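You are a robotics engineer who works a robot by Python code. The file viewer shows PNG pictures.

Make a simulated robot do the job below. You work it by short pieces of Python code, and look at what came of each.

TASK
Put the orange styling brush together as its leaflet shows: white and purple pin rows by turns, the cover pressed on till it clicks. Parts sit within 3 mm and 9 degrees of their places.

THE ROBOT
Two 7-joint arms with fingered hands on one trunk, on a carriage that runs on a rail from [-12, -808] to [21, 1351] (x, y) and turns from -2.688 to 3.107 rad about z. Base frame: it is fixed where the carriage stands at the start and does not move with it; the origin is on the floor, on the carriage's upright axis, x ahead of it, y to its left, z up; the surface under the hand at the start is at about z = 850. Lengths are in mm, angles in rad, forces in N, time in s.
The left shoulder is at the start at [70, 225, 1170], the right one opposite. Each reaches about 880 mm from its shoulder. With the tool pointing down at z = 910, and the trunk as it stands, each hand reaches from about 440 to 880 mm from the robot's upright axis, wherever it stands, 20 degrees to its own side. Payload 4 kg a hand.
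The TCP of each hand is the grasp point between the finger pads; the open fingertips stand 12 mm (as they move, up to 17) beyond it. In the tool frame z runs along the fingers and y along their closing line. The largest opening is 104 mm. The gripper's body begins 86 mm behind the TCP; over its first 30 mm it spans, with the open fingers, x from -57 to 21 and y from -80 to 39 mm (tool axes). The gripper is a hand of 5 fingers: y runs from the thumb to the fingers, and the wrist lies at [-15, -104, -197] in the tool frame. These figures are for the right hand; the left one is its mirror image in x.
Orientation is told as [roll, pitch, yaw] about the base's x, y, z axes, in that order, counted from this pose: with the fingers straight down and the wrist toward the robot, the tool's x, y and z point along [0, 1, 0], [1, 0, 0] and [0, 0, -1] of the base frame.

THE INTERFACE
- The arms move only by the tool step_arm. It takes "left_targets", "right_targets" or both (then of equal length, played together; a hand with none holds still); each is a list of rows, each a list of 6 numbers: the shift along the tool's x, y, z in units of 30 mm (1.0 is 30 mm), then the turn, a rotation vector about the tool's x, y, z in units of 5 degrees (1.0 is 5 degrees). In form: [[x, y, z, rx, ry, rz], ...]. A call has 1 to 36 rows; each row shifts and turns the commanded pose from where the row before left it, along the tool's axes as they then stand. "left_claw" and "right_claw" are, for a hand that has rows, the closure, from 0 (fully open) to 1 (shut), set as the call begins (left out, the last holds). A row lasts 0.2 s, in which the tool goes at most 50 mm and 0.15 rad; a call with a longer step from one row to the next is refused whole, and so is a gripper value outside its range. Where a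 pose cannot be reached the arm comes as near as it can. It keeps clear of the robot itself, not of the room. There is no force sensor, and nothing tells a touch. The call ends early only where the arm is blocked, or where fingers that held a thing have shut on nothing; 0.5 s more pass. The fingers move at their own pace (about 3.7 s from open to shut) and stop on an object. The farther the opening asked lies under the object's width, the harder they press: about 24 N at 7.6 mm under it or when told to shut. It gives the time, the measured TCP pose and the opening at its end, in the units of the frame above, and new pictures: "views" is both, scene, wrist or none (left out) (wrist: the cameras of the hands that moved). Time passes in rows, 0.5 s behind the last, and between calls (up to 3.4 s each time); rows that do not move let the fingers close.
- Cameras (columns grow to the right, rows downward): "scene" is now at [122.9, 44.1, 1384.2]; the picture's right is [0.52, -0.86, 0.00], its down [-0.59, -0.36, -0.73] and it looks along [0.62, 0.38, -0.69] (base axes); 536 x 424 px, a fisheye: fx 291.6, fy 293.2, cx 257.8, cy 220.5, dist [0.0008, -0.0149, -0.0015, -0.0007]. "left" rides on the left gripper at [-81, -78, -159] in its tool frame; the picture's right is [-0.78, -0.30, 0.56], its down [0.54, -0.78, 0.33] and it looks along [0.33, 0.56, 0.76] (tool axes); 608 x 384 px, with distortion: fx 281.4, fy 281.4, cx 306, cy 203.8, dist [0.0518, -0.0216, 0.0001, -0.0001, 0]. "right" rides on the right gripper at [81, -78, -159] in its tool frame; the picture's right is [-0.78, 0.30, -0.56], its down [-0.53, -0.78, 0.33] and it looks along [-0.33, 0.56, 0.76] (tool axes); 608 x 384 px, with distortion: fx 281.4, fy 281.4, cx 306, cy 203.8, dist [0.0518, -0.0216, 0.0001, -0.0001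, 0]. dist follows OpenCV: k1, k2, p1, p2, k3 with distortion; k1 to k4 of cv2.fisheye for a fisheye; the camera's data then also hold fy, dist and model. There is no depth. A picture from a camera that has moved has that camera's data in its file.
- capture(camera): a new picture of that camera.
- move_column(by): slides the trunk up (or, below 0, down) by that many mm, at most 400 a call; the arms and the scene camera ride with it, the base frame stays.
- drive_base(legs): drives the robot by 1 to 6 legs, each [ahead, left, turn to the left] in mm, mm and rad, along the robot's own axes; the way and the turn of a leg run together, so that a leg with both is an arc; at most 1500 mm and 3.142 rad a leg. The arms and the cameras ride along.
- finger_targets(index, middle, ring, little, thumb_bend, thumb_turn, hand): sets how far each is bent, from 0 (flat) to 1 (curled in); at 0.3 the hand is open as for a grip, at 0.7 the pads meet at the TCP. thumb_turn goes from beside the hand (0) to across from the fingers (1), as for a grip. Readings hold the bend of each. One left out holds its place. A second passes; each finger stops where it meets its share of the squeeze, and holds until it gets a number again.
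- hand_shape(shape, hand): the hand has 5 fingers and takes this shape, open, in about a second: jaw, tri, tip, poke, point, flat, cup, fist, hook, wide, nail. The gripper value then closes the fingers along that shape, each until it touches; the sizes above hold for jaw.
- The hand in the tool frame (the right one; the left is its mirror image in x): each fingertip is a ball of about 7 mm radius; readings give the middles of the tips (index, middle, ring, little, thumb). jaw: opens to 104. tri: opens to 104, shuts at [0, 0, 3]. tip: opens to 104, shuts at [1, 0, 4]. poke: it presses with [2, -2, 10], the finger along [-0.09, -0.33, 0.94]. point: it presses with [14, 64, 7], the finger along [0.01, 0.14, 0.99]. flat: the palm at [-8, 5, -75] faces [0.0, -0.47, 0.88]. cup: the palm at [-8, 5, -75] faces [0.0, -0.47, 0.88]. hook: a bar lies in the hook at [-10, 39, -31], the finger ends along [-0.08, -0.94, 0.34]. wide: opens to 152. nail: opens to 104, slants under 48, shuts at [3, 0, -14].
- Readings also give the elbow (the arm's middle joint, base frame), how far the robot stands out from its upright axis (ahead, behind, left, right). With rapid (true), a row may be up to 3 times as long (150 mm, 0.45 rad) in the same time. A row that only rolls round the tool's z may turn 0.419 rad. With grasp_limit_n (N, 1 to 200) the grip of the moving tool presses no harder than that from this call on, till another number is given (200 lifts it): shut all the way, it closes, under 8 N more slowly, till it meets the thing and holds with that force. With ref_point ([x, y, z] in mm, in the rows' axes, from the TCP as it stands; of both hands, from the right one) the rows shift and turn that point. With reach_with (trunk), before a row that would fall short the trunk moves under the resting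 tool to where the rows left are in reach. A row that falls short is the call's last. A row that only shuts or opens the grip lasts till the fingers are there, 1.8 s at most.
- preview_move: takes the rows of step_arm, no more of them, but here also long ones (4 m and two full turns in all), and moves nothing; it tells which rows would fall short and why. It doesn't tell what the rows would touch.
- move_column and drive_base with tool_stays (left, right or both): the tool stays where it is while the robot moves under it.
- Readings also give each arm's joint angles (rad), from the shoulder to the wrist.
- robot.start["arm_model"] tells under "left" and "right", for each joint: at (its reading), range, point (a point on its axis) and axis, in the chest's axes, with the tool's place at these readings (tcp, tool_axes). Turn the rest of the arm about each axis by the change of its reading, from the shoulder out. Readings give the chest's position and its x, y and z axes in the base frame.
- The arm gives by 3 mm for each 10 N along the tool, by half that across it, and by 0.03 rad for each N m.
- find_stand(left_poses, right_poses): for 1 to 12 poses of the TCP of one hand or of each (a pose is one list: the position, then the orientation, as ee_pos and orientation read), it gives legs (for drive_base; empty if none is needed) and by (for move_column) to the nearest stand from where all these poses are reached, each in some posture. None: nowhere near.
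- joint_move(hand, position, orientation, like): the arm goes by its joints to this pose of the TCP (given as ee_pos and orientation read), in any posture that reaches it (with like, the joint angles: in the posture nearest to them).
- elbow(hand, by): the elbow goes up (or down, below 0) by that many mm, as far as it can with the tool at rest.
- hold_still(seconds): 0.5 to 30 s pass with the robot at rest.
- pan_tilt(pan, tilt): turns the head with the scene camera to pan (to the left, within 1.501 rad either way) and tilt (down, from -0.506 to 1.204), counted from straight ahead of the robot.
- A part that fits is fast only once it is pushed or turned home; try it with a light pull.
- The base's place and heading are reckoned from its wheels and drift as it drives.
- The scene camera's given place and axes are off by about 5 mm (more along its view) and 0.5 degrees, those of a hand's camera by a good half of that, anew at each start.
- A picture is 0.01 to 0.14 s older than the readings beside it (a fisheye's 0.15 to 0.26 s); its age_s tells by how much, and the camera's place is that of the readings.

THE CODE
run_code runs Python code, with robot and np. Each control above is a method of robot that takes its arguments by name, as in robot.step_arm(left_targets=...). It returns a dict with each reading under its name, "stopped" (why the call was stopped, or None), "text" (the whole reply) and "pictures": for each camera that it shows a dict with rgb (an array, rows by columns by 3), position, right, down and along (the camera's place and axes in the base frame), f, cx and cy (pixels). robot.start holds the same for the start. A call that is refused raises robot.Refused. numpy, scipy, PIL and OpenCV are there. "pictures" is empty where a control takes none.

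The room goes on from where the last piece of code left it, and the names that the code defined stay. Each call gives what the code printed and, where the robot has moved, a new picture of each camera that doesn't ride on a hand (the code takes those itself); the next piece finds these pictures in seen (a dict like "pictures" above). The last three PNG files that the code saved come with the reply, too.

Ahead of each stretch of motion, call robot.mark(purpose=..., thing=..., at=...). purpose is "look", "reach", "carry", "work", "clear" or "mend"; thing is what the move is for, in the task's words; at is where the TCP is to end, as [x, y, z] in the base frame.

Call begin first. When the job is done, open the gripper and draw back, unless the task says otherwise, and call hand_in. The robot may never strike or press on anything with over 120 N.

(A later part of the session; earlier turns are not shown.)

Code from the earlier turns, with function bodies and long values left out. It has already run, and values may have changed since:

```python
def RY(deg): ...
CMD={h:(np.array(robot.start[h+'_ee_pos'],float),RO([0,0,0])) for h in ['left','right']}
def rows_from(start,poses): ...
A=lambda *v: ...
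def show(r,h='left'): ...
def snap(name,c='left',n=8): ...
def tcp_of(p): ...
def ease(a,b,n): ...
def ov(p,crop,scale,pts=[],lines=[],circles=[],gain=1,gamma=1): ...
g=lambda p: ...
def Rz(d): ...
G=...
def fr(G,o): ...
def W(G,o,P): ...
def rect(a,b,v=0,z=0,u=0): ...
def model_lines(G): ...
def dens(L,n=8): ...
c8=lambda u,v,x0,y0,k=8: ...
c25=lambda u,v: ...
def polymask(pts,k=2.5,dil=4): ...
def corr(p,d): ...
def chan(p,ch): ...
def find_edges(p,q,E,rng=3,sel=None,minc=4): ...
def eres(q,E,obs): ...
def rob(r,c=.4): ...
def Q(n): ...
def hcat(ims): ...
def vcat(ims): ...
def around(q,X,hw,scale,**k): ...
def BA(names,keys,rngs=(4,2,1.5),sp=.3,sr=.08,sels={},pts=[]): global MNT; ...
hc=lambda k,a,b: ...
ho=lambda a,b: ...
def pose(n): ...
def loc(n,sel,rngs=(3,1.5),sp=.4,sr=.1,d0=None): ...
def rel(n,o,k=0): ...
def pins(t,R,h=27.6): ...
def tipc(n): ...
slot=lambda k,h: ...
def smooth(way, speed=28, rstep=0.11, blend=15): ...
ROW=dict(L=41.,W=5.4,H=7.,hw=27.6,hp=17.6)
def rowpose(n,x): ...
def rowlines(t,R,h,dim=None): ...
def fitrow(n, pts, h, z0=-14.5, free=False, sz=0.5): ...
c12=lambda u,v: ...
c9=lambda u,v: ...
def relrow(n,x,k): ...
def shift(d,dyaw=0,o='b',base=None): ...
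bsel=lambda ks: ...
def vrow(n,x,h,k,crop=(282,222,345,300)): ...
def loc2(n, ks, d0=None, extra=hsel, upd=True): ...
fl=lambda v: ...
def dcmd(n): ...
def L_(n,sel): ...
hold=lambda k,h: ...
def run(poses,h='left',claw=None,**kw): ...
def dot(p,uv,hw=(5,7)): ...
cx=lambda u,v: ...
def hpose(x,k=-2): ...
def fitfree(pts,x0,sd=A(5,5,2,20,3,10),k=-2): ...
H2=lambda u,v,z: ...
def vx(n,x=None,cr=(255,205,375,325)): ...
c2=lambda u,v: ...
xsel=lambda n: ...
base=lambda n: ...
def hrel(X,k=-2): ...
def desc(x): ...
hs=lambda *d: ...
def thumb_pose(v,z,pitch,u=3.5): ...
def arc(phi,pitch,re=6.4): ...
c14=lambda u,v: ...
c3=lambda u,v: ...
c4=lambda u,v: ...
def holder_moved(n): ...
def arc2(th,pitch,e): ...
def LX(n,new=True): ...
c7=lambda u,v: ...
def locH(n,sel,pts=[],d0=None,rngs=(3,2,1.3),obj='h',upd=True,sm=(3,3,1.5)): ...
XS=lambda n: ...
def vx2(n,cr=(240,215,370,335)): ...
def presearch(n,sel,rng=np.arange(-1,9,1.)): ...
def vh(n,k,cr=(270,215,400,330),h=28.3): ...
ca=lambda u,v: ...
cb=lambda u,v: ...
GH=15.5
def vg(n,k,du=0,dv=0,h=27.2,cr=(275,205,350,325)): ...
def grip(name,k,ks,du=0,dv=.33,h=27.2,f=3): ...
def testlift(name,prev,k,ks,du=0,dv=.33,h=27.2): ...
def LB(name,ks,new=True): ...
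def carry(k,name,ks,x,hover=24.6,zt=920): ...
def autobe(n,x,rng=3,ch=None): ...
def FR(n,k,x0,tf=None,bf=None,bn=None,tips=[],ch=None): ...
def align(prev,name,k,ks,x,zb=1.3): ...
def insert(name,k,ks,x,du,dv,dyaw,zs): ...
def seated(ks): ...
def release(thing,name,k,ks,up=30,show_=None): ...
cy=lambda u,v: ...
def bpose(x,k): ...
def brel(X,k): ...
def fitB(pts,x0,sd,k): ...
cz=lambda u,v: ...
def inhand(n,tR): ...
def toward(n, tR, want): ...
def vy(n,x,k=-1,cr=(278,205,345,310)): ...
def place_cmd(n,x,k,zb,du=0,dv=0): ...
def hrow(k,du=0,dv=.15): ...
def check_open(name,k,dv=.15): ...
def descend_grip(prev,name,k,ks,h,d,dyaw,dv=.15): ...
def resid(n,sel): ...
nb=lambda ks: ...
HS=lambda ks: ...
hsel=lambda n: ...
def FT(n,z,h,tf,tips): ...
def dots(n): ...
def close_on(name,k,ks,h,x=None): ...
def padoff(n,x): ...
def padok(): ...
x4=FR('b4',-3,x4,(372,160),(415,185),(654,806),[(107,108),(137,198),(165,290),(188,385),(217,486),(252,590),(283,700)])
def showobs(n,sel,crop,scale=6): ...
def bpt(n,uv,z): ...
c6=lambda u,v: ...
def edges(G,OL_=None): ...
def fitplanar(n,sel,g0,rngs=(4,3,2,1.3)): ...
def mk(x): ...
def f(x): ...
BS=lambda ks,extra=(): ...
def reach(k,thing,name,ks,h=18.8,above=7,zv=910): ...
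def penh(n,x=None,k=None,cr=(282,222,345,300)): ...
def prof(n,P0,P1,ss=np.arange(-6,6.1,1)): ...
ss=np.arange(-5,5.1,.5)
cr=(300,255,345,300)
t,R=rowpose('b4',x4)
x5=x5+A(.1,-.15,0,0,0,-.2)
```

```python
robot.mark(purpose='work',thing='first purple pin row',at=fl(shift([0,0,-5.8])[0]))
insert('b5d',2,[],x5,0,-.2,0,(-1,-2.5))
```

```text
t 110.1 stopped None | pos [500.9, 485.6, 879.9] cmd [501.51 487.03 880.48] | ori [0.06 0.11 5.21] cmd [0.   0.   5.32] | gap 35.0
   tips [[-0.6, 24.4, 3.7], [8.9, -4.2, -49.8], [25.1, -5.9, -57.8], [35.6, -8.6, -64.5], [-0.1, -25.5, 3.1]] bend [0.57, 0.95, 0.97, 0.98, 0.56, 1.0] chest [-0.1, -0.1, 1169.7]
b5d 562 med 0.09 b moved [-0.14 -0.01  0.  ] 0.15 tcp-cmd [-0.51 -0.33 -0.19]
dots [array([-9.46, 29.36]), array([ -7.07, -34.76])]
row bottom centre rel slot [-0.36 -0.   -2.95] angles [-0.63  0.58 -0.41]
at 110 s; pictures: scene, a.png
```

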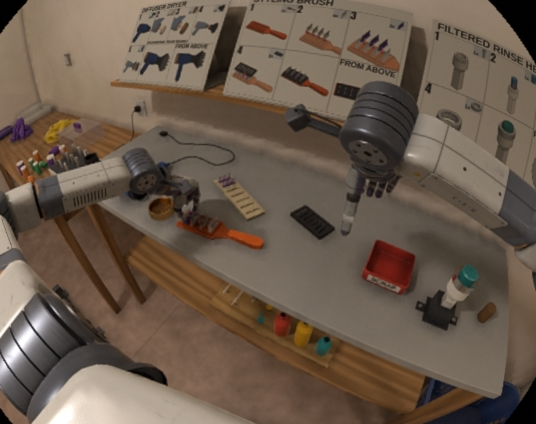

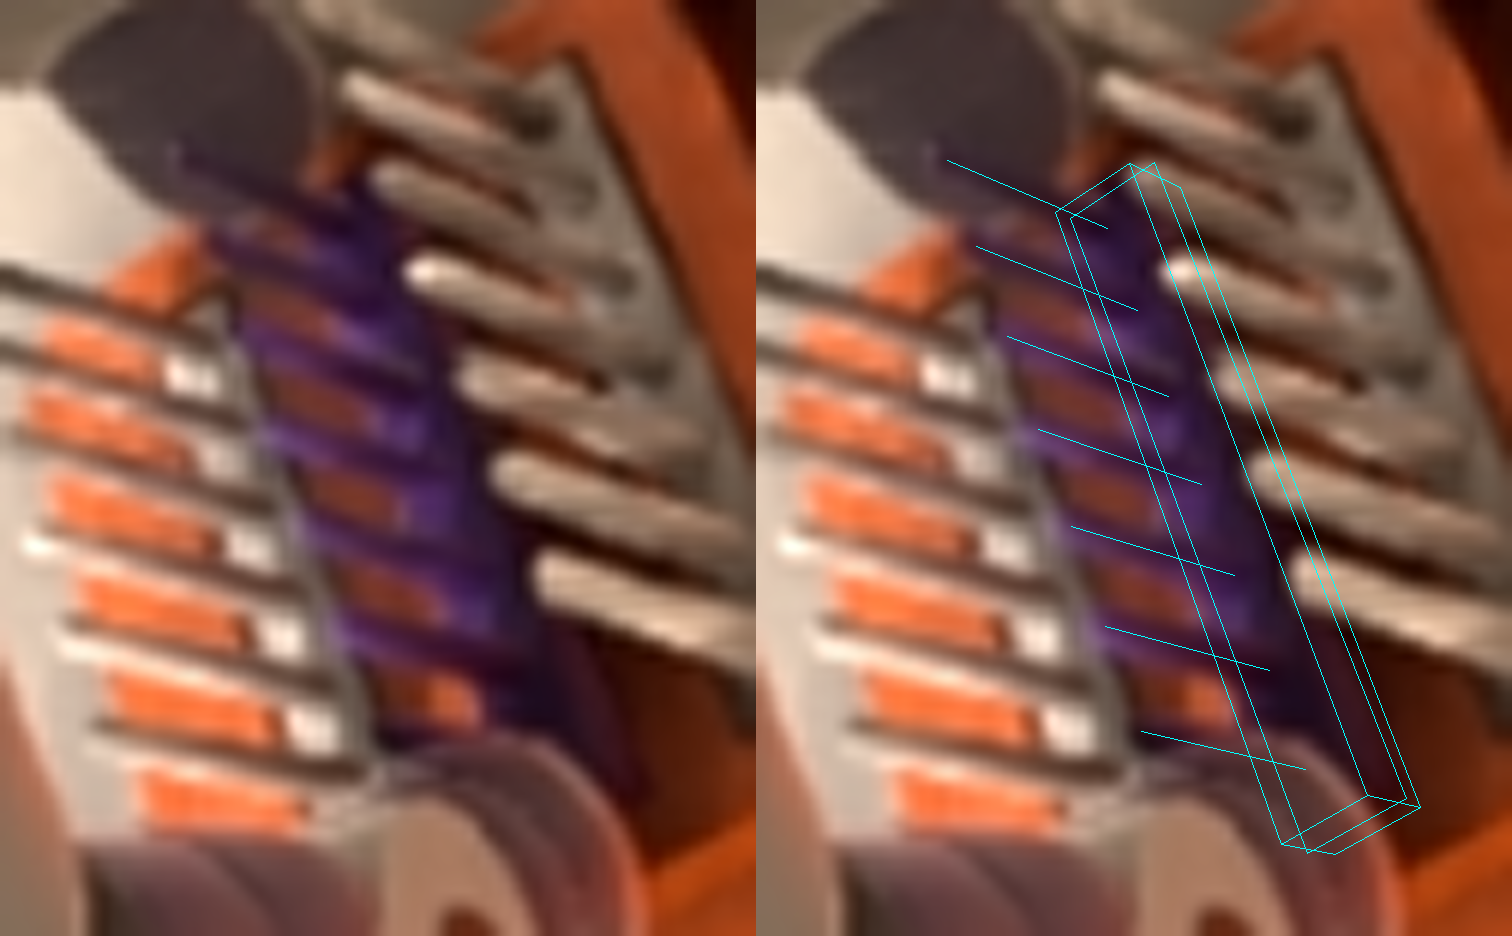

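```python
insert('b5e',2,[],x5,.3,0,0,(-1.7,-3.3))
c,e=relrow('b5e',x5,2)
if c[2]<-5.3: release('first purple pin row','r5',2,[],show_=[2,1])
```

```text
t 110.8 stopped None | pos [500.7, 487.2, 878.1] cmd [501.81 487.06 877.18] | ori [0.06 0.11 5.21] cmd [0.   0.   5.32] | gap 35.0
   tips [[-0.6, 24.4, 3.7], [8.9, -4.2, -49.8], [25.1, -5.9, -57.8], [35.6, -8.6, -64.5], [-0.1, -25.5, 3.1]] bend [0.57, 0.95, 0.97, 0.98, 0.56, 1.0] chest [-0.1, -0.0, 1169.7]
b5e 572 med 0.09 b moved [-0.07 -0.04  0.  ] 0.04 tcp-cmd [-0.35 -0.06  0.12]
dots [array([-9.47, 29.29]), array([ -7.06, -34.76])]
row bottom centre rel slot [ 0.22  0.28 -5.93] angles [-0.67  0.58 -0.4 ]
row bottom centre rel slot [ 0.22  0.28 -5.93] angles [-0.67  0.58 -0.4 ]
t 111.9 stopped None | pos [500.7, 487.1, 878.3] cmd [501.81 487.06 877.68] | ori [0.06 0.11 5.21] cmd [0.   0.   5.32] | gap 51.2
   tips [[-0.4, 33.5, 4.0], [9.1, -3.5, -47.6], [24.4, -5.9, -56.8], [35.6, -7.4, -61.3], [0.5, -33.8, 2.6]] bend [0.49, 0.93, 0.96, 0.96, 0.5, 1.0] chest [-0.1, -0.1, 1169.7]
t 113.1 stopped None | pos [500.8, 486.3, 908.3] cmd [501.81 487.06 907.68] | ori [0.06 0.11 5.21] cmd [0.   0.   5.32] | gap 51.6
   tips [[-0.4, 33.5, 4.0], [8.9, -3.9, -46.7], [24.9, -7.0, -56.4], [35.6, -7.4, -61.3], [0.5, -33.8, 2.6]] bend [0.49, 0.93, 0.95, 0.96, 0.5, 1.0] chest [-0.1, -0.1, 1169.7]
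r5 541 med 0.09 b moved [-0.24 -0.01  0.  ] -0.04 tcp-cmd [-0.57  0.01  0.33]
at 113 s; pictures: scene, a.png, b.png
```

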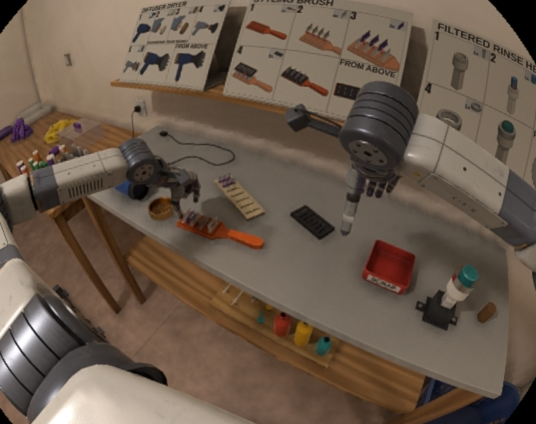

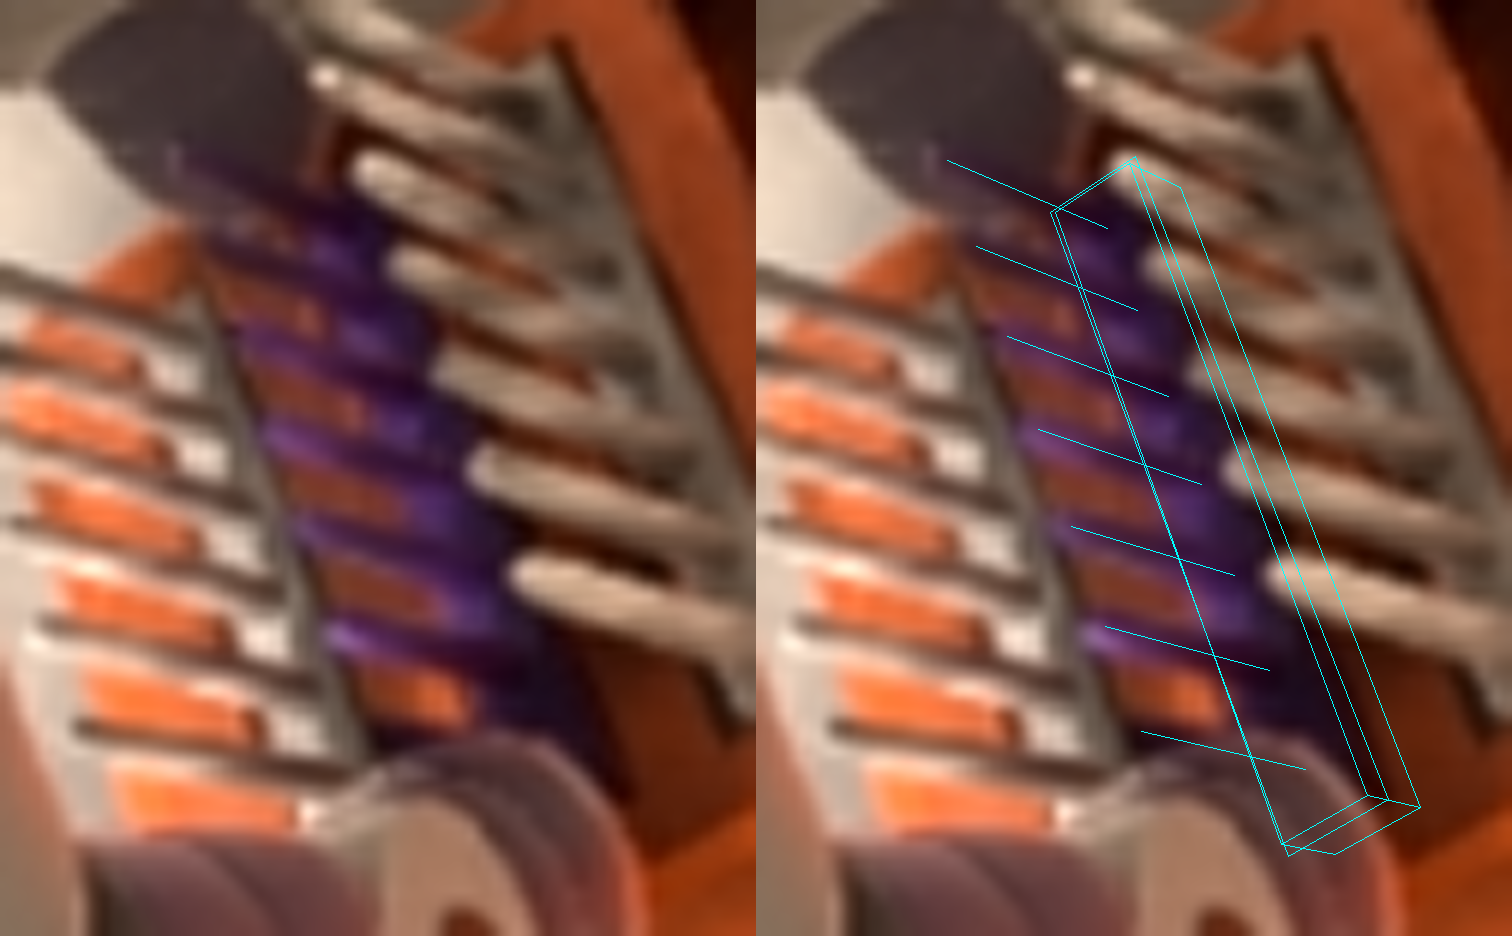

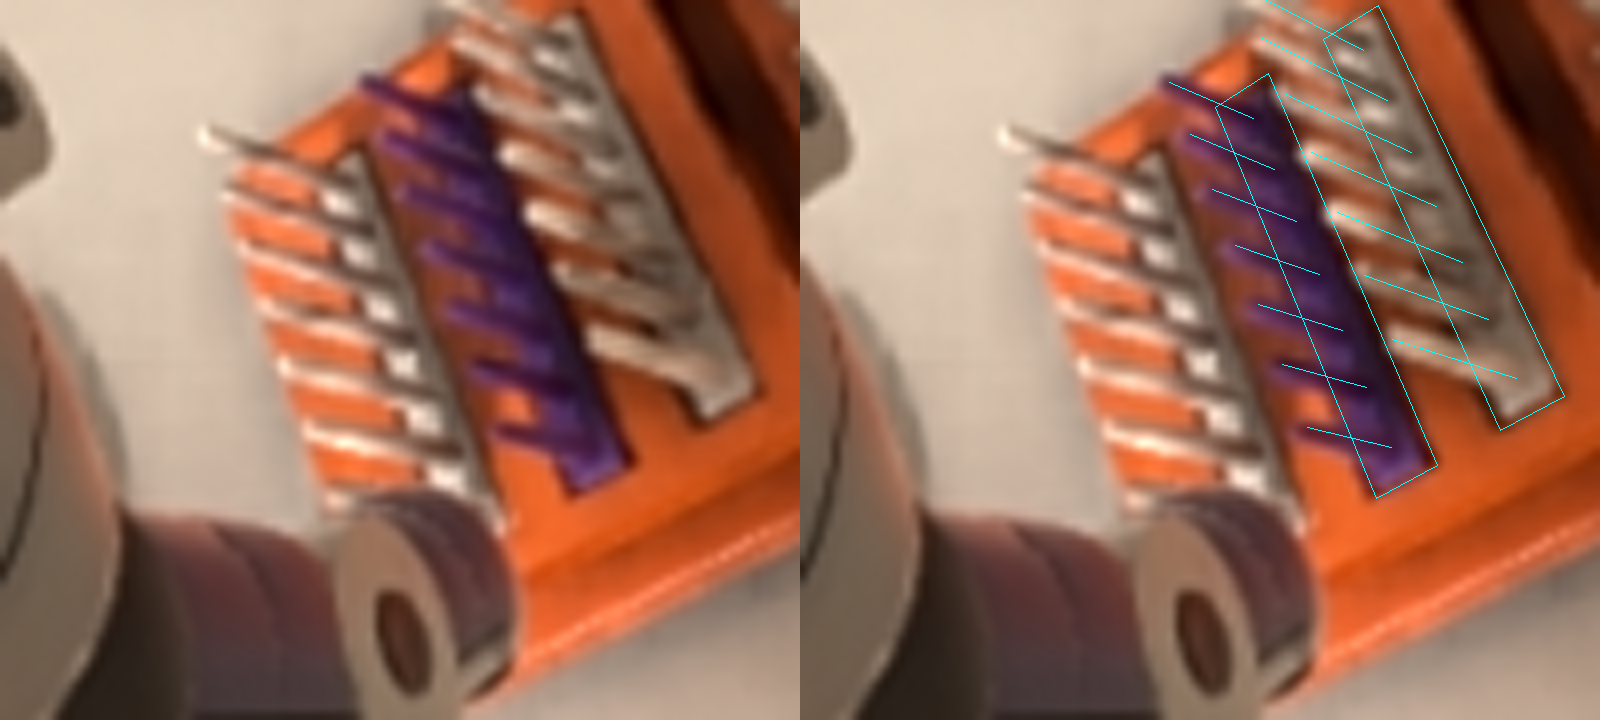

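```python
def reach(k,thing,name,ks,h=18.8,above=7,zv=912):
    RH=RY(G['hyaw']-.8); tg=hold(k,GH+above)-A(.3,.9,1.0)
    robot.mark(purpose='reach',thing=thing,at=fl(hold(k,GH)))
    run(smooth([CMD['left'],(A(tg[0],tg[1],zv),RH),(tg,RH)],blend=16))
    snap(name); locH(name,HS(ks),sm=(.4,.4,.2)); rel(name,'h',k); check_open(name,k,.25); vg(name,k,0,.25,h).save('a.png')
reach(2,'second purple pin row','h6',[-3,-2,-1,0,1])
```

```text
t 115.8 stopped None | pos [678.0, 485.6, 883.6] cmd [677.43 485.65 881.99] | ori [  0.    -0.06 -27.96] cmd [  0.     0.   -28.08] | gap 51.7
   tips [[-0.4, 33.5, 4.0], [8.9, -3.9, -46.7], [24.9, -7.0, -56.4], [35.6, -7.4, -61.3], [0.5, -33.8, 2.6]] bend [0.49, 0.93, 0.95, 0.96, 0.5, 1.0] chest [-0.1, -0.2, 1169.7]
h6 444 med 0.25 h moved [0.06 0.21 0.  ] -0.01 tcp-cmd [0.22 0.22 0.72]
rel to h 2 [ 0.18 -0.85 22.22] [-0.17  0.12 -0.72]
row in hand [ -0.15   1.16 -20.31   0.17  -0.12   0.72]
dots [array([-9.61, 37.34]), array([ -6.91, -41.01])]
row rel index 1.41 rel thumb 0.88
at 116 s; pictures: scene, a.png
```

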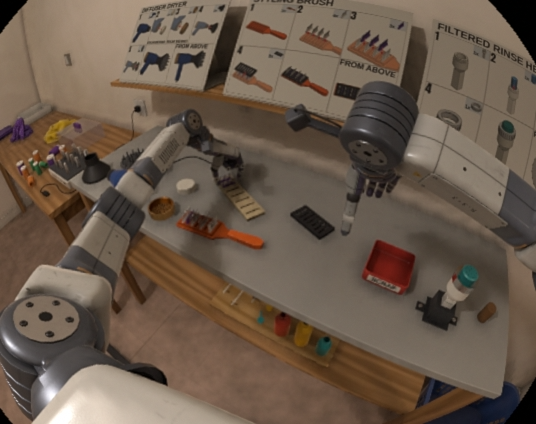

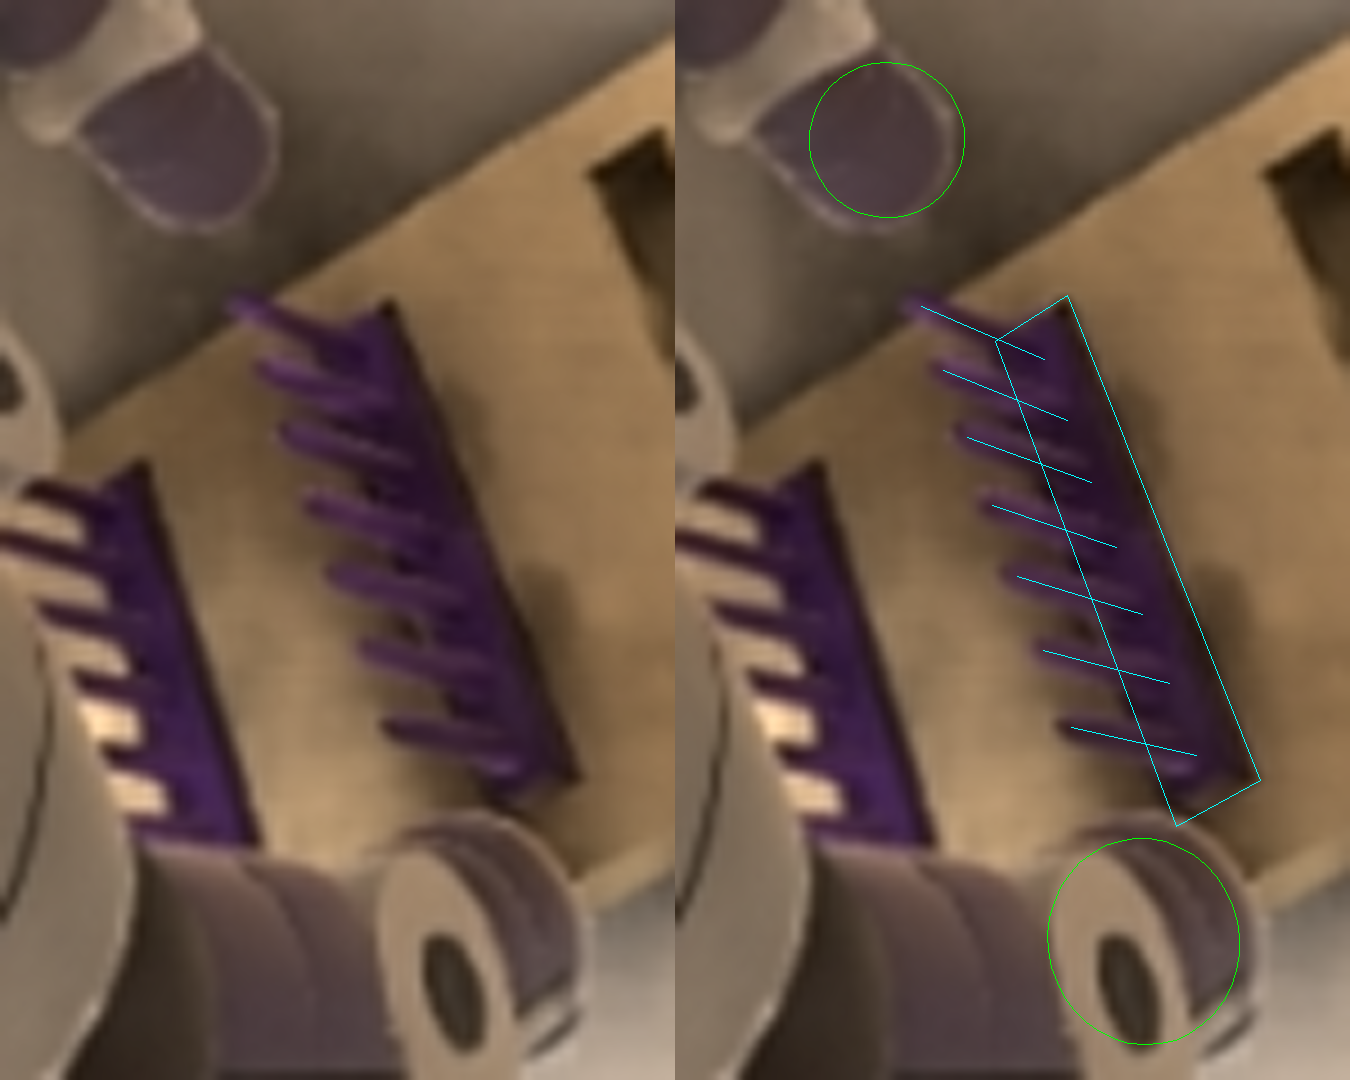

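```python
x6=descend_grip('h6','g6',2,[-3,-2,-1,0,1],ROW['hp'],(-.45,.7,-6.8),0,dv=.25)
```

```text
t 116.6 stopped None | pos [675.7, 486.4, 875.5] cmd [677.35 486.48 875.19] | ori [  0.    -0.06 -27.96] cmd [  0.     0.   -28.08] | gap 51.7
   tips [[-0.4, 33.5, 4.0], [8.9, -3.9, -46.7], [24.9, -7.0, -56.4], [35.6, -7.4, -61.3], [0.5, -33.8, 2.6]] bend [0.49, 0.93, 0.95, 0.96, 0.5, 1.0] chest [-0.1, -0.1, 1169.7]
g6 434 med 0.27 h moved [-0.02  0.16  0.  ] -0.01 tcp-cmd [-0.3   0.65  0.44]
row in hand [  0.95   0.49 -13.23   0.25  -0.2    0.77]
dots [array([-9.67, 37.27]), array([ -6.92, -41.01])]
row rel index 0.81 rel thumb 0.19
not closing
at 117 s; pictures: scene, a.png
```

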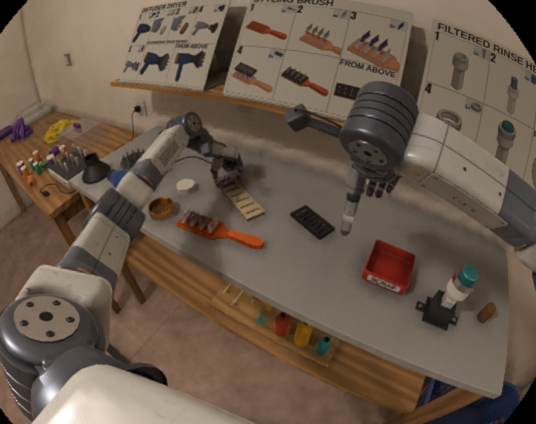

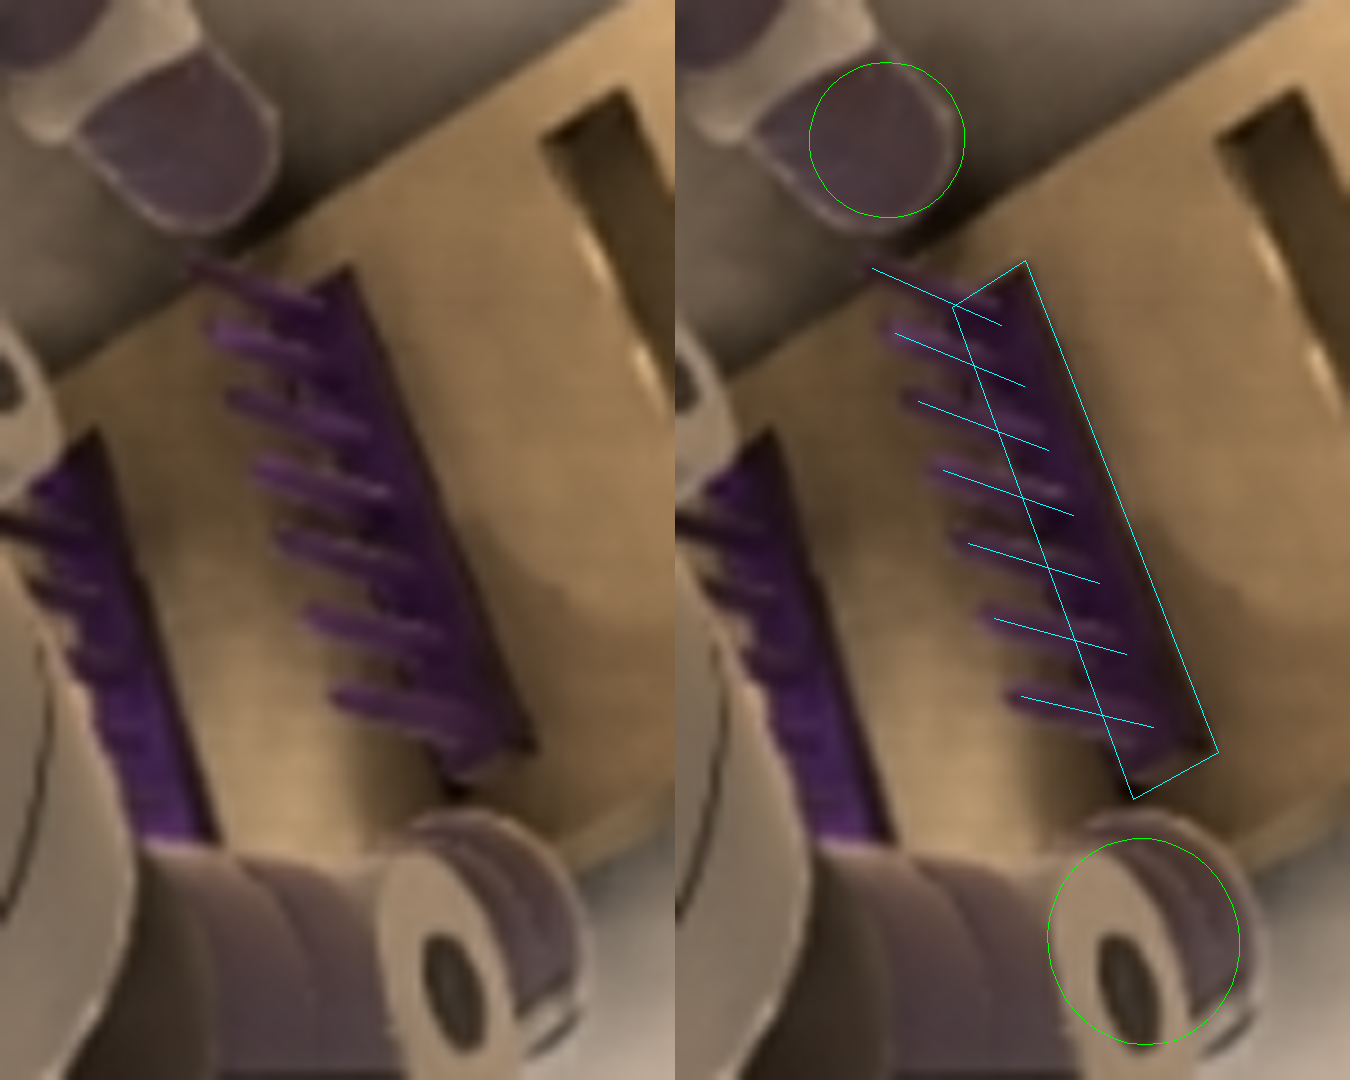

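```python
def close_shift(name,k,ks,h,d):
    s=shift(d,o='h'); r=run([s,s,s,s],claw=1.0,grasp_limit_n=2)
    if r['left_finger_gap']>36.5: r=run([CMD['left']]*2)
    snap(name); locH(name,HS(ks),sm=(.3,.3,.15)); x=inhand(name,hrow(k,dv=.25)); dots(name)
    cr=(282,222,345,300); hcat([ov(Q(name),cr,12,gain=1.9),ov(Q(name),cr,12,gain=1.9,lines=rowlines(*rowpose(name,x),h))]).save('a.png'); return x
x6=close_shift('g6c',2,[-3,-2,-1,0,1],ROW['hp'],(.35,.3,0))
```

```text
t 118.1 stopped None | pos [676.5, 487.4, 874.4] cmd [677.8  486.59 875.19] | ori [ -0.06  -0.06 -27.9 ] cmd [  0.     0.   -28.08] | gap 36.0
   tips [[-0.4, 23.6, 4.1], [8.5, -3.7, -51.0], [25.3, -5.9, -58.2], [35.6, -8.0, -64.0], [-0.4, -26.5, 3.4]] bend [0.57, 0.95, 0.97, 0.98, 0.55, 1.0] chest [-0.1, -0.1, 1169.7]
g6c 439 med 0.24 h moved [0.02 0.   0.  ] 0.02 tcp-cmd [0.09 0.92 0.64]
row in hand [  0.39  -0.26 -13.44   0.17  -0.18   0.76]
dots [array([-10.41,  29.69]), array([ -7.09, -35.42])]
at 118 s; pictures: scene, a.png
```

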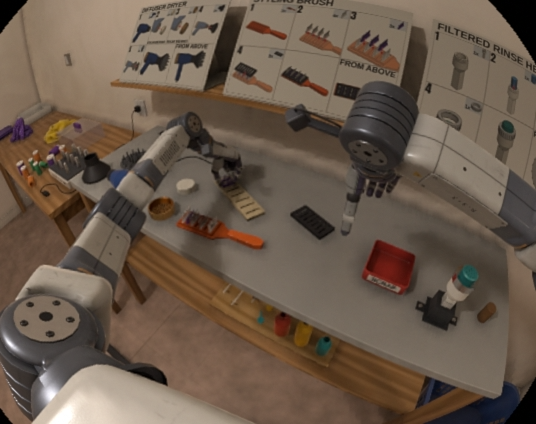

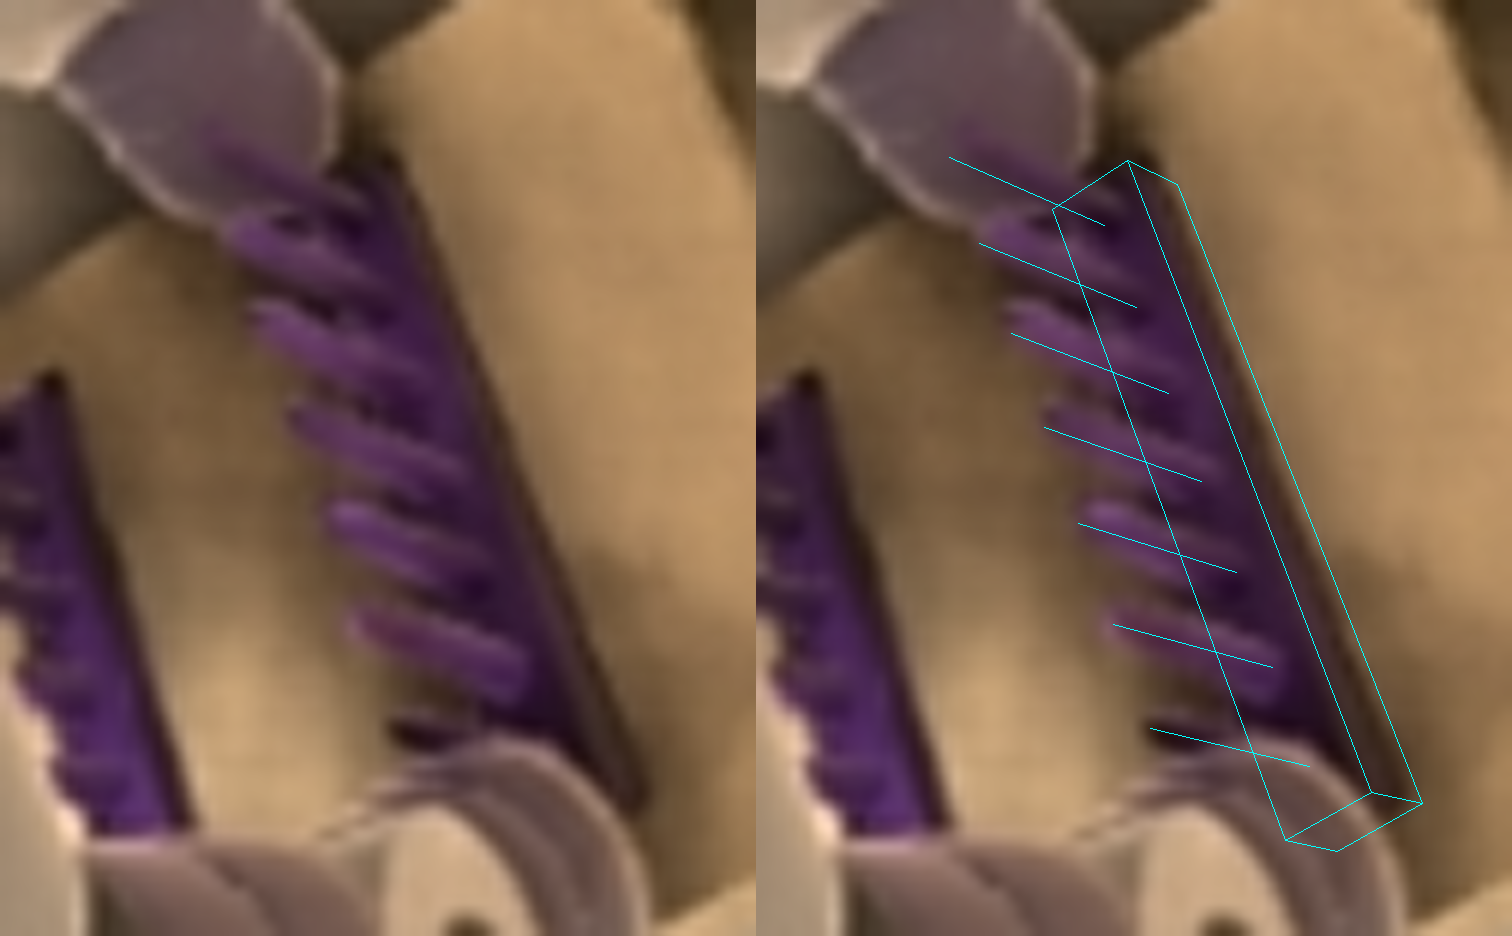

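```python
x6=FT('g6c',x6[2],ROW['hp'],(378,166),[(212,143),(243,234),(270,322),(308,418),(345,518),(367,624),(404,731)])
print(padok()); penh('g6c',x6).save('a.png')
```

```text
g6c row in hand [  0.18   0.08 -13.43   4.88   0.07  -0.7 ] sd [0.22 0.45 0.1  1.63 0.67 0.93] rms 0.49
dots [array([-10.41,  29.69]), array([ -7.09, -35.42])]
rel index -0.19 rel thumb -0.39
True
at 118 s; pictures: a.png
```

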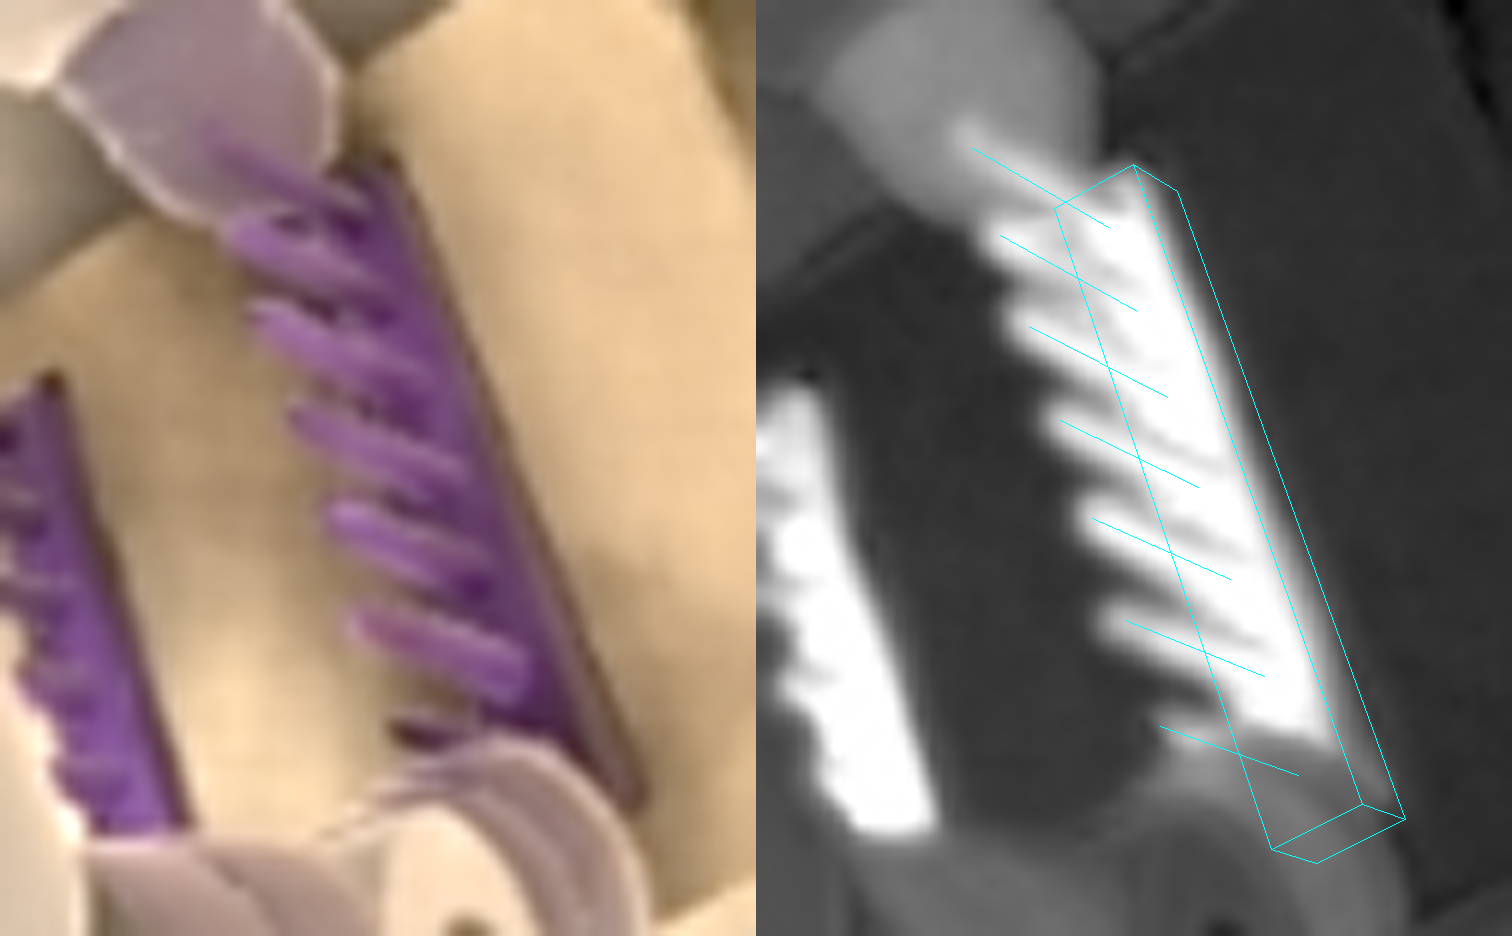

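```python
robot.mark(purpose='carry',thing='second purple pin row',at=fl(slot(0,-x6[2])))
run([shift([0,-.1,1],o='h'),shift([0,-.2,2.5],o='h')]); snap('g6d'); locH('g6d',HS([-3,-2,-1,0,1]),sm=(.3,.3,.15)); dots('g6d')
penh('g6d',x6).save('a.png')
```

```text
t 118.8 stopped None | pos [677.6, 486.7, 879.5] cmd [677.71 486.41 877.69] | ori [ -0.06  -0.06 -27.9 ] cmd [  0.     0.   -28.08] | gap 36.0
   tips [[-0.4, 23.6, 4.1], [8.5, -3.7, -51.0], [24.8, -6.7, -58.6], [35.6, -8.0, -64.0], [-0.4, -26.5, 3.4]] bend [0.57, 0.95, 0.97, 0.98, 0.55, 1.0] chest [-0.1, -0.1, 1169.7]
g6d 434 med 0.26 h moved [-0.   -0.03  0.  ] -0.02 tcp-cmd [0.09 1.14 1.38]
dots [array([-10.41,  29.62]), array([ -7.09, -35.41])]
at 119 s; pictures: scene, a.png
```

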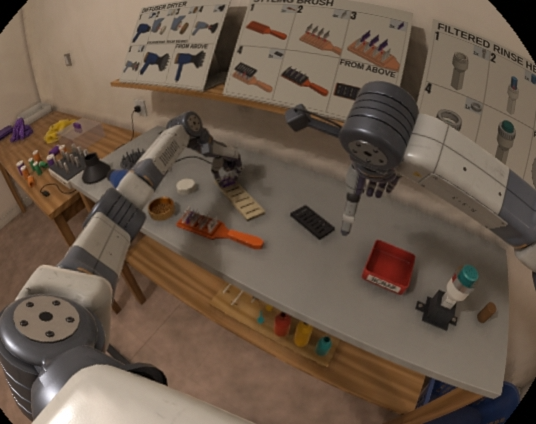

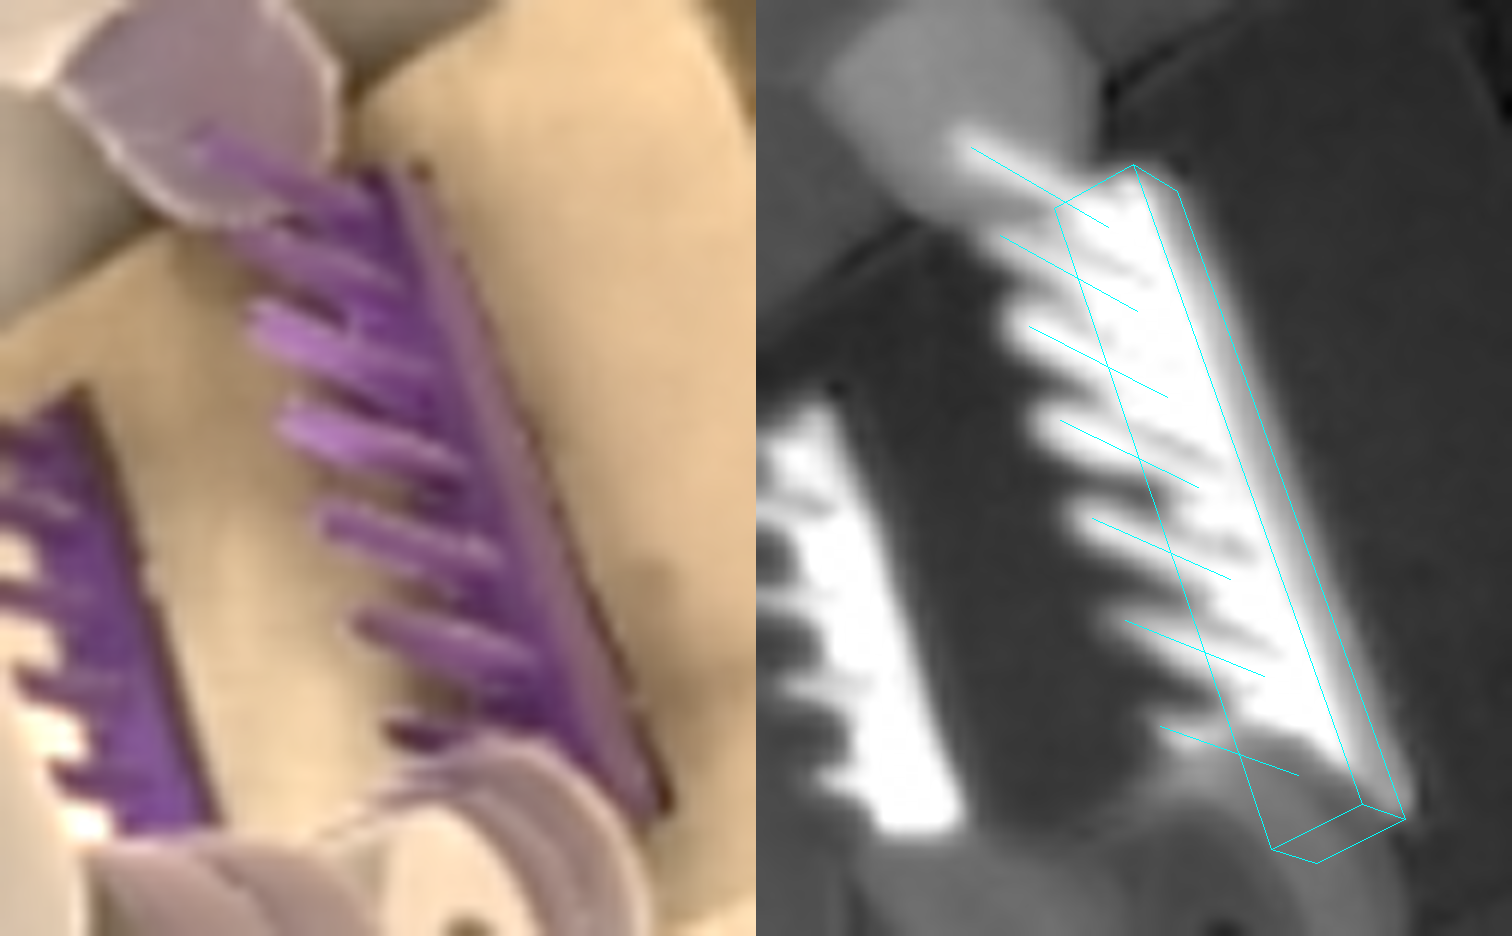

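```python
def FP(n,x0,tf=None,bf=None,bn=None,tips=[]):
    pts=[(n,kk,c12(*uv)) for kk,uv in (('tf',tf),('bf',bf),('bn',bn)) if uv]+[(n,6-i,c12(*uv)) for i,uv in enumerate(tips) if uv]
    x=fitrow(n,pts,ROW['hp'],z0=x0[2],sz=.15); padoff(n,x); return x
x6=FP('g6d',x6,tf=(383,166),bn=(661,806),tips=[(208,146),(238,238),(266,325),(296,422),(333,523),(366,624),(400,733)])
if padok(): carry(0,'b6',[],x6,hover=-x6[2]+10,zt=924); penh('b6',x6).save('b.png'); relrow('b6',x6,0)
```

```text
g6d row in hand [  0.23  -0.45 -13.44   1.81   0.06  -0.38] sd [0.27 0.23 0.15 0.89 0.87 0.7 ] rms 0.52
dots [array([-10.41,  29.62]), array([ -7.09, -35.41])]
rel index -0.08 rel thumb -0.5
t 122.9 stopped None | pos [503.1, 459.3, 887.0] cmd [503.76 459.   886.3 ] | ori [0.   0.17 5.84] cmd [0.   0.   6.08] | gap 35.0
   tips [[-0.4, 23.6, 4.1], [8.5, -3.7, -51.0], [24.8, -6.7, -58.6], [35.6, -8.0, -64.0], [-1.8, -26.1, 2.6]] bend [0.57, 0.95, 0.97, 0.98, 0.56, 1.0] chest [-0.2, -0.1, 1169.2]
b6 483 med 0.11 b moved [0.36 0.12 0.  ] 0.08 tcp-cmd [-0.57 -0.06 -0.21]
rel to b 0 [-1.36  0.26 22.33] [-0.11  0.22 -0.23]
dots [array([-10.36,  29.5 ]), array([ -7.71, -34.99])]
row bottom centre rel slot [-1.22 -0.04  2.89] angles [ 1.69  0.28 -0.61]
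at 123 s; pictures: scene, a.png, b.png
```

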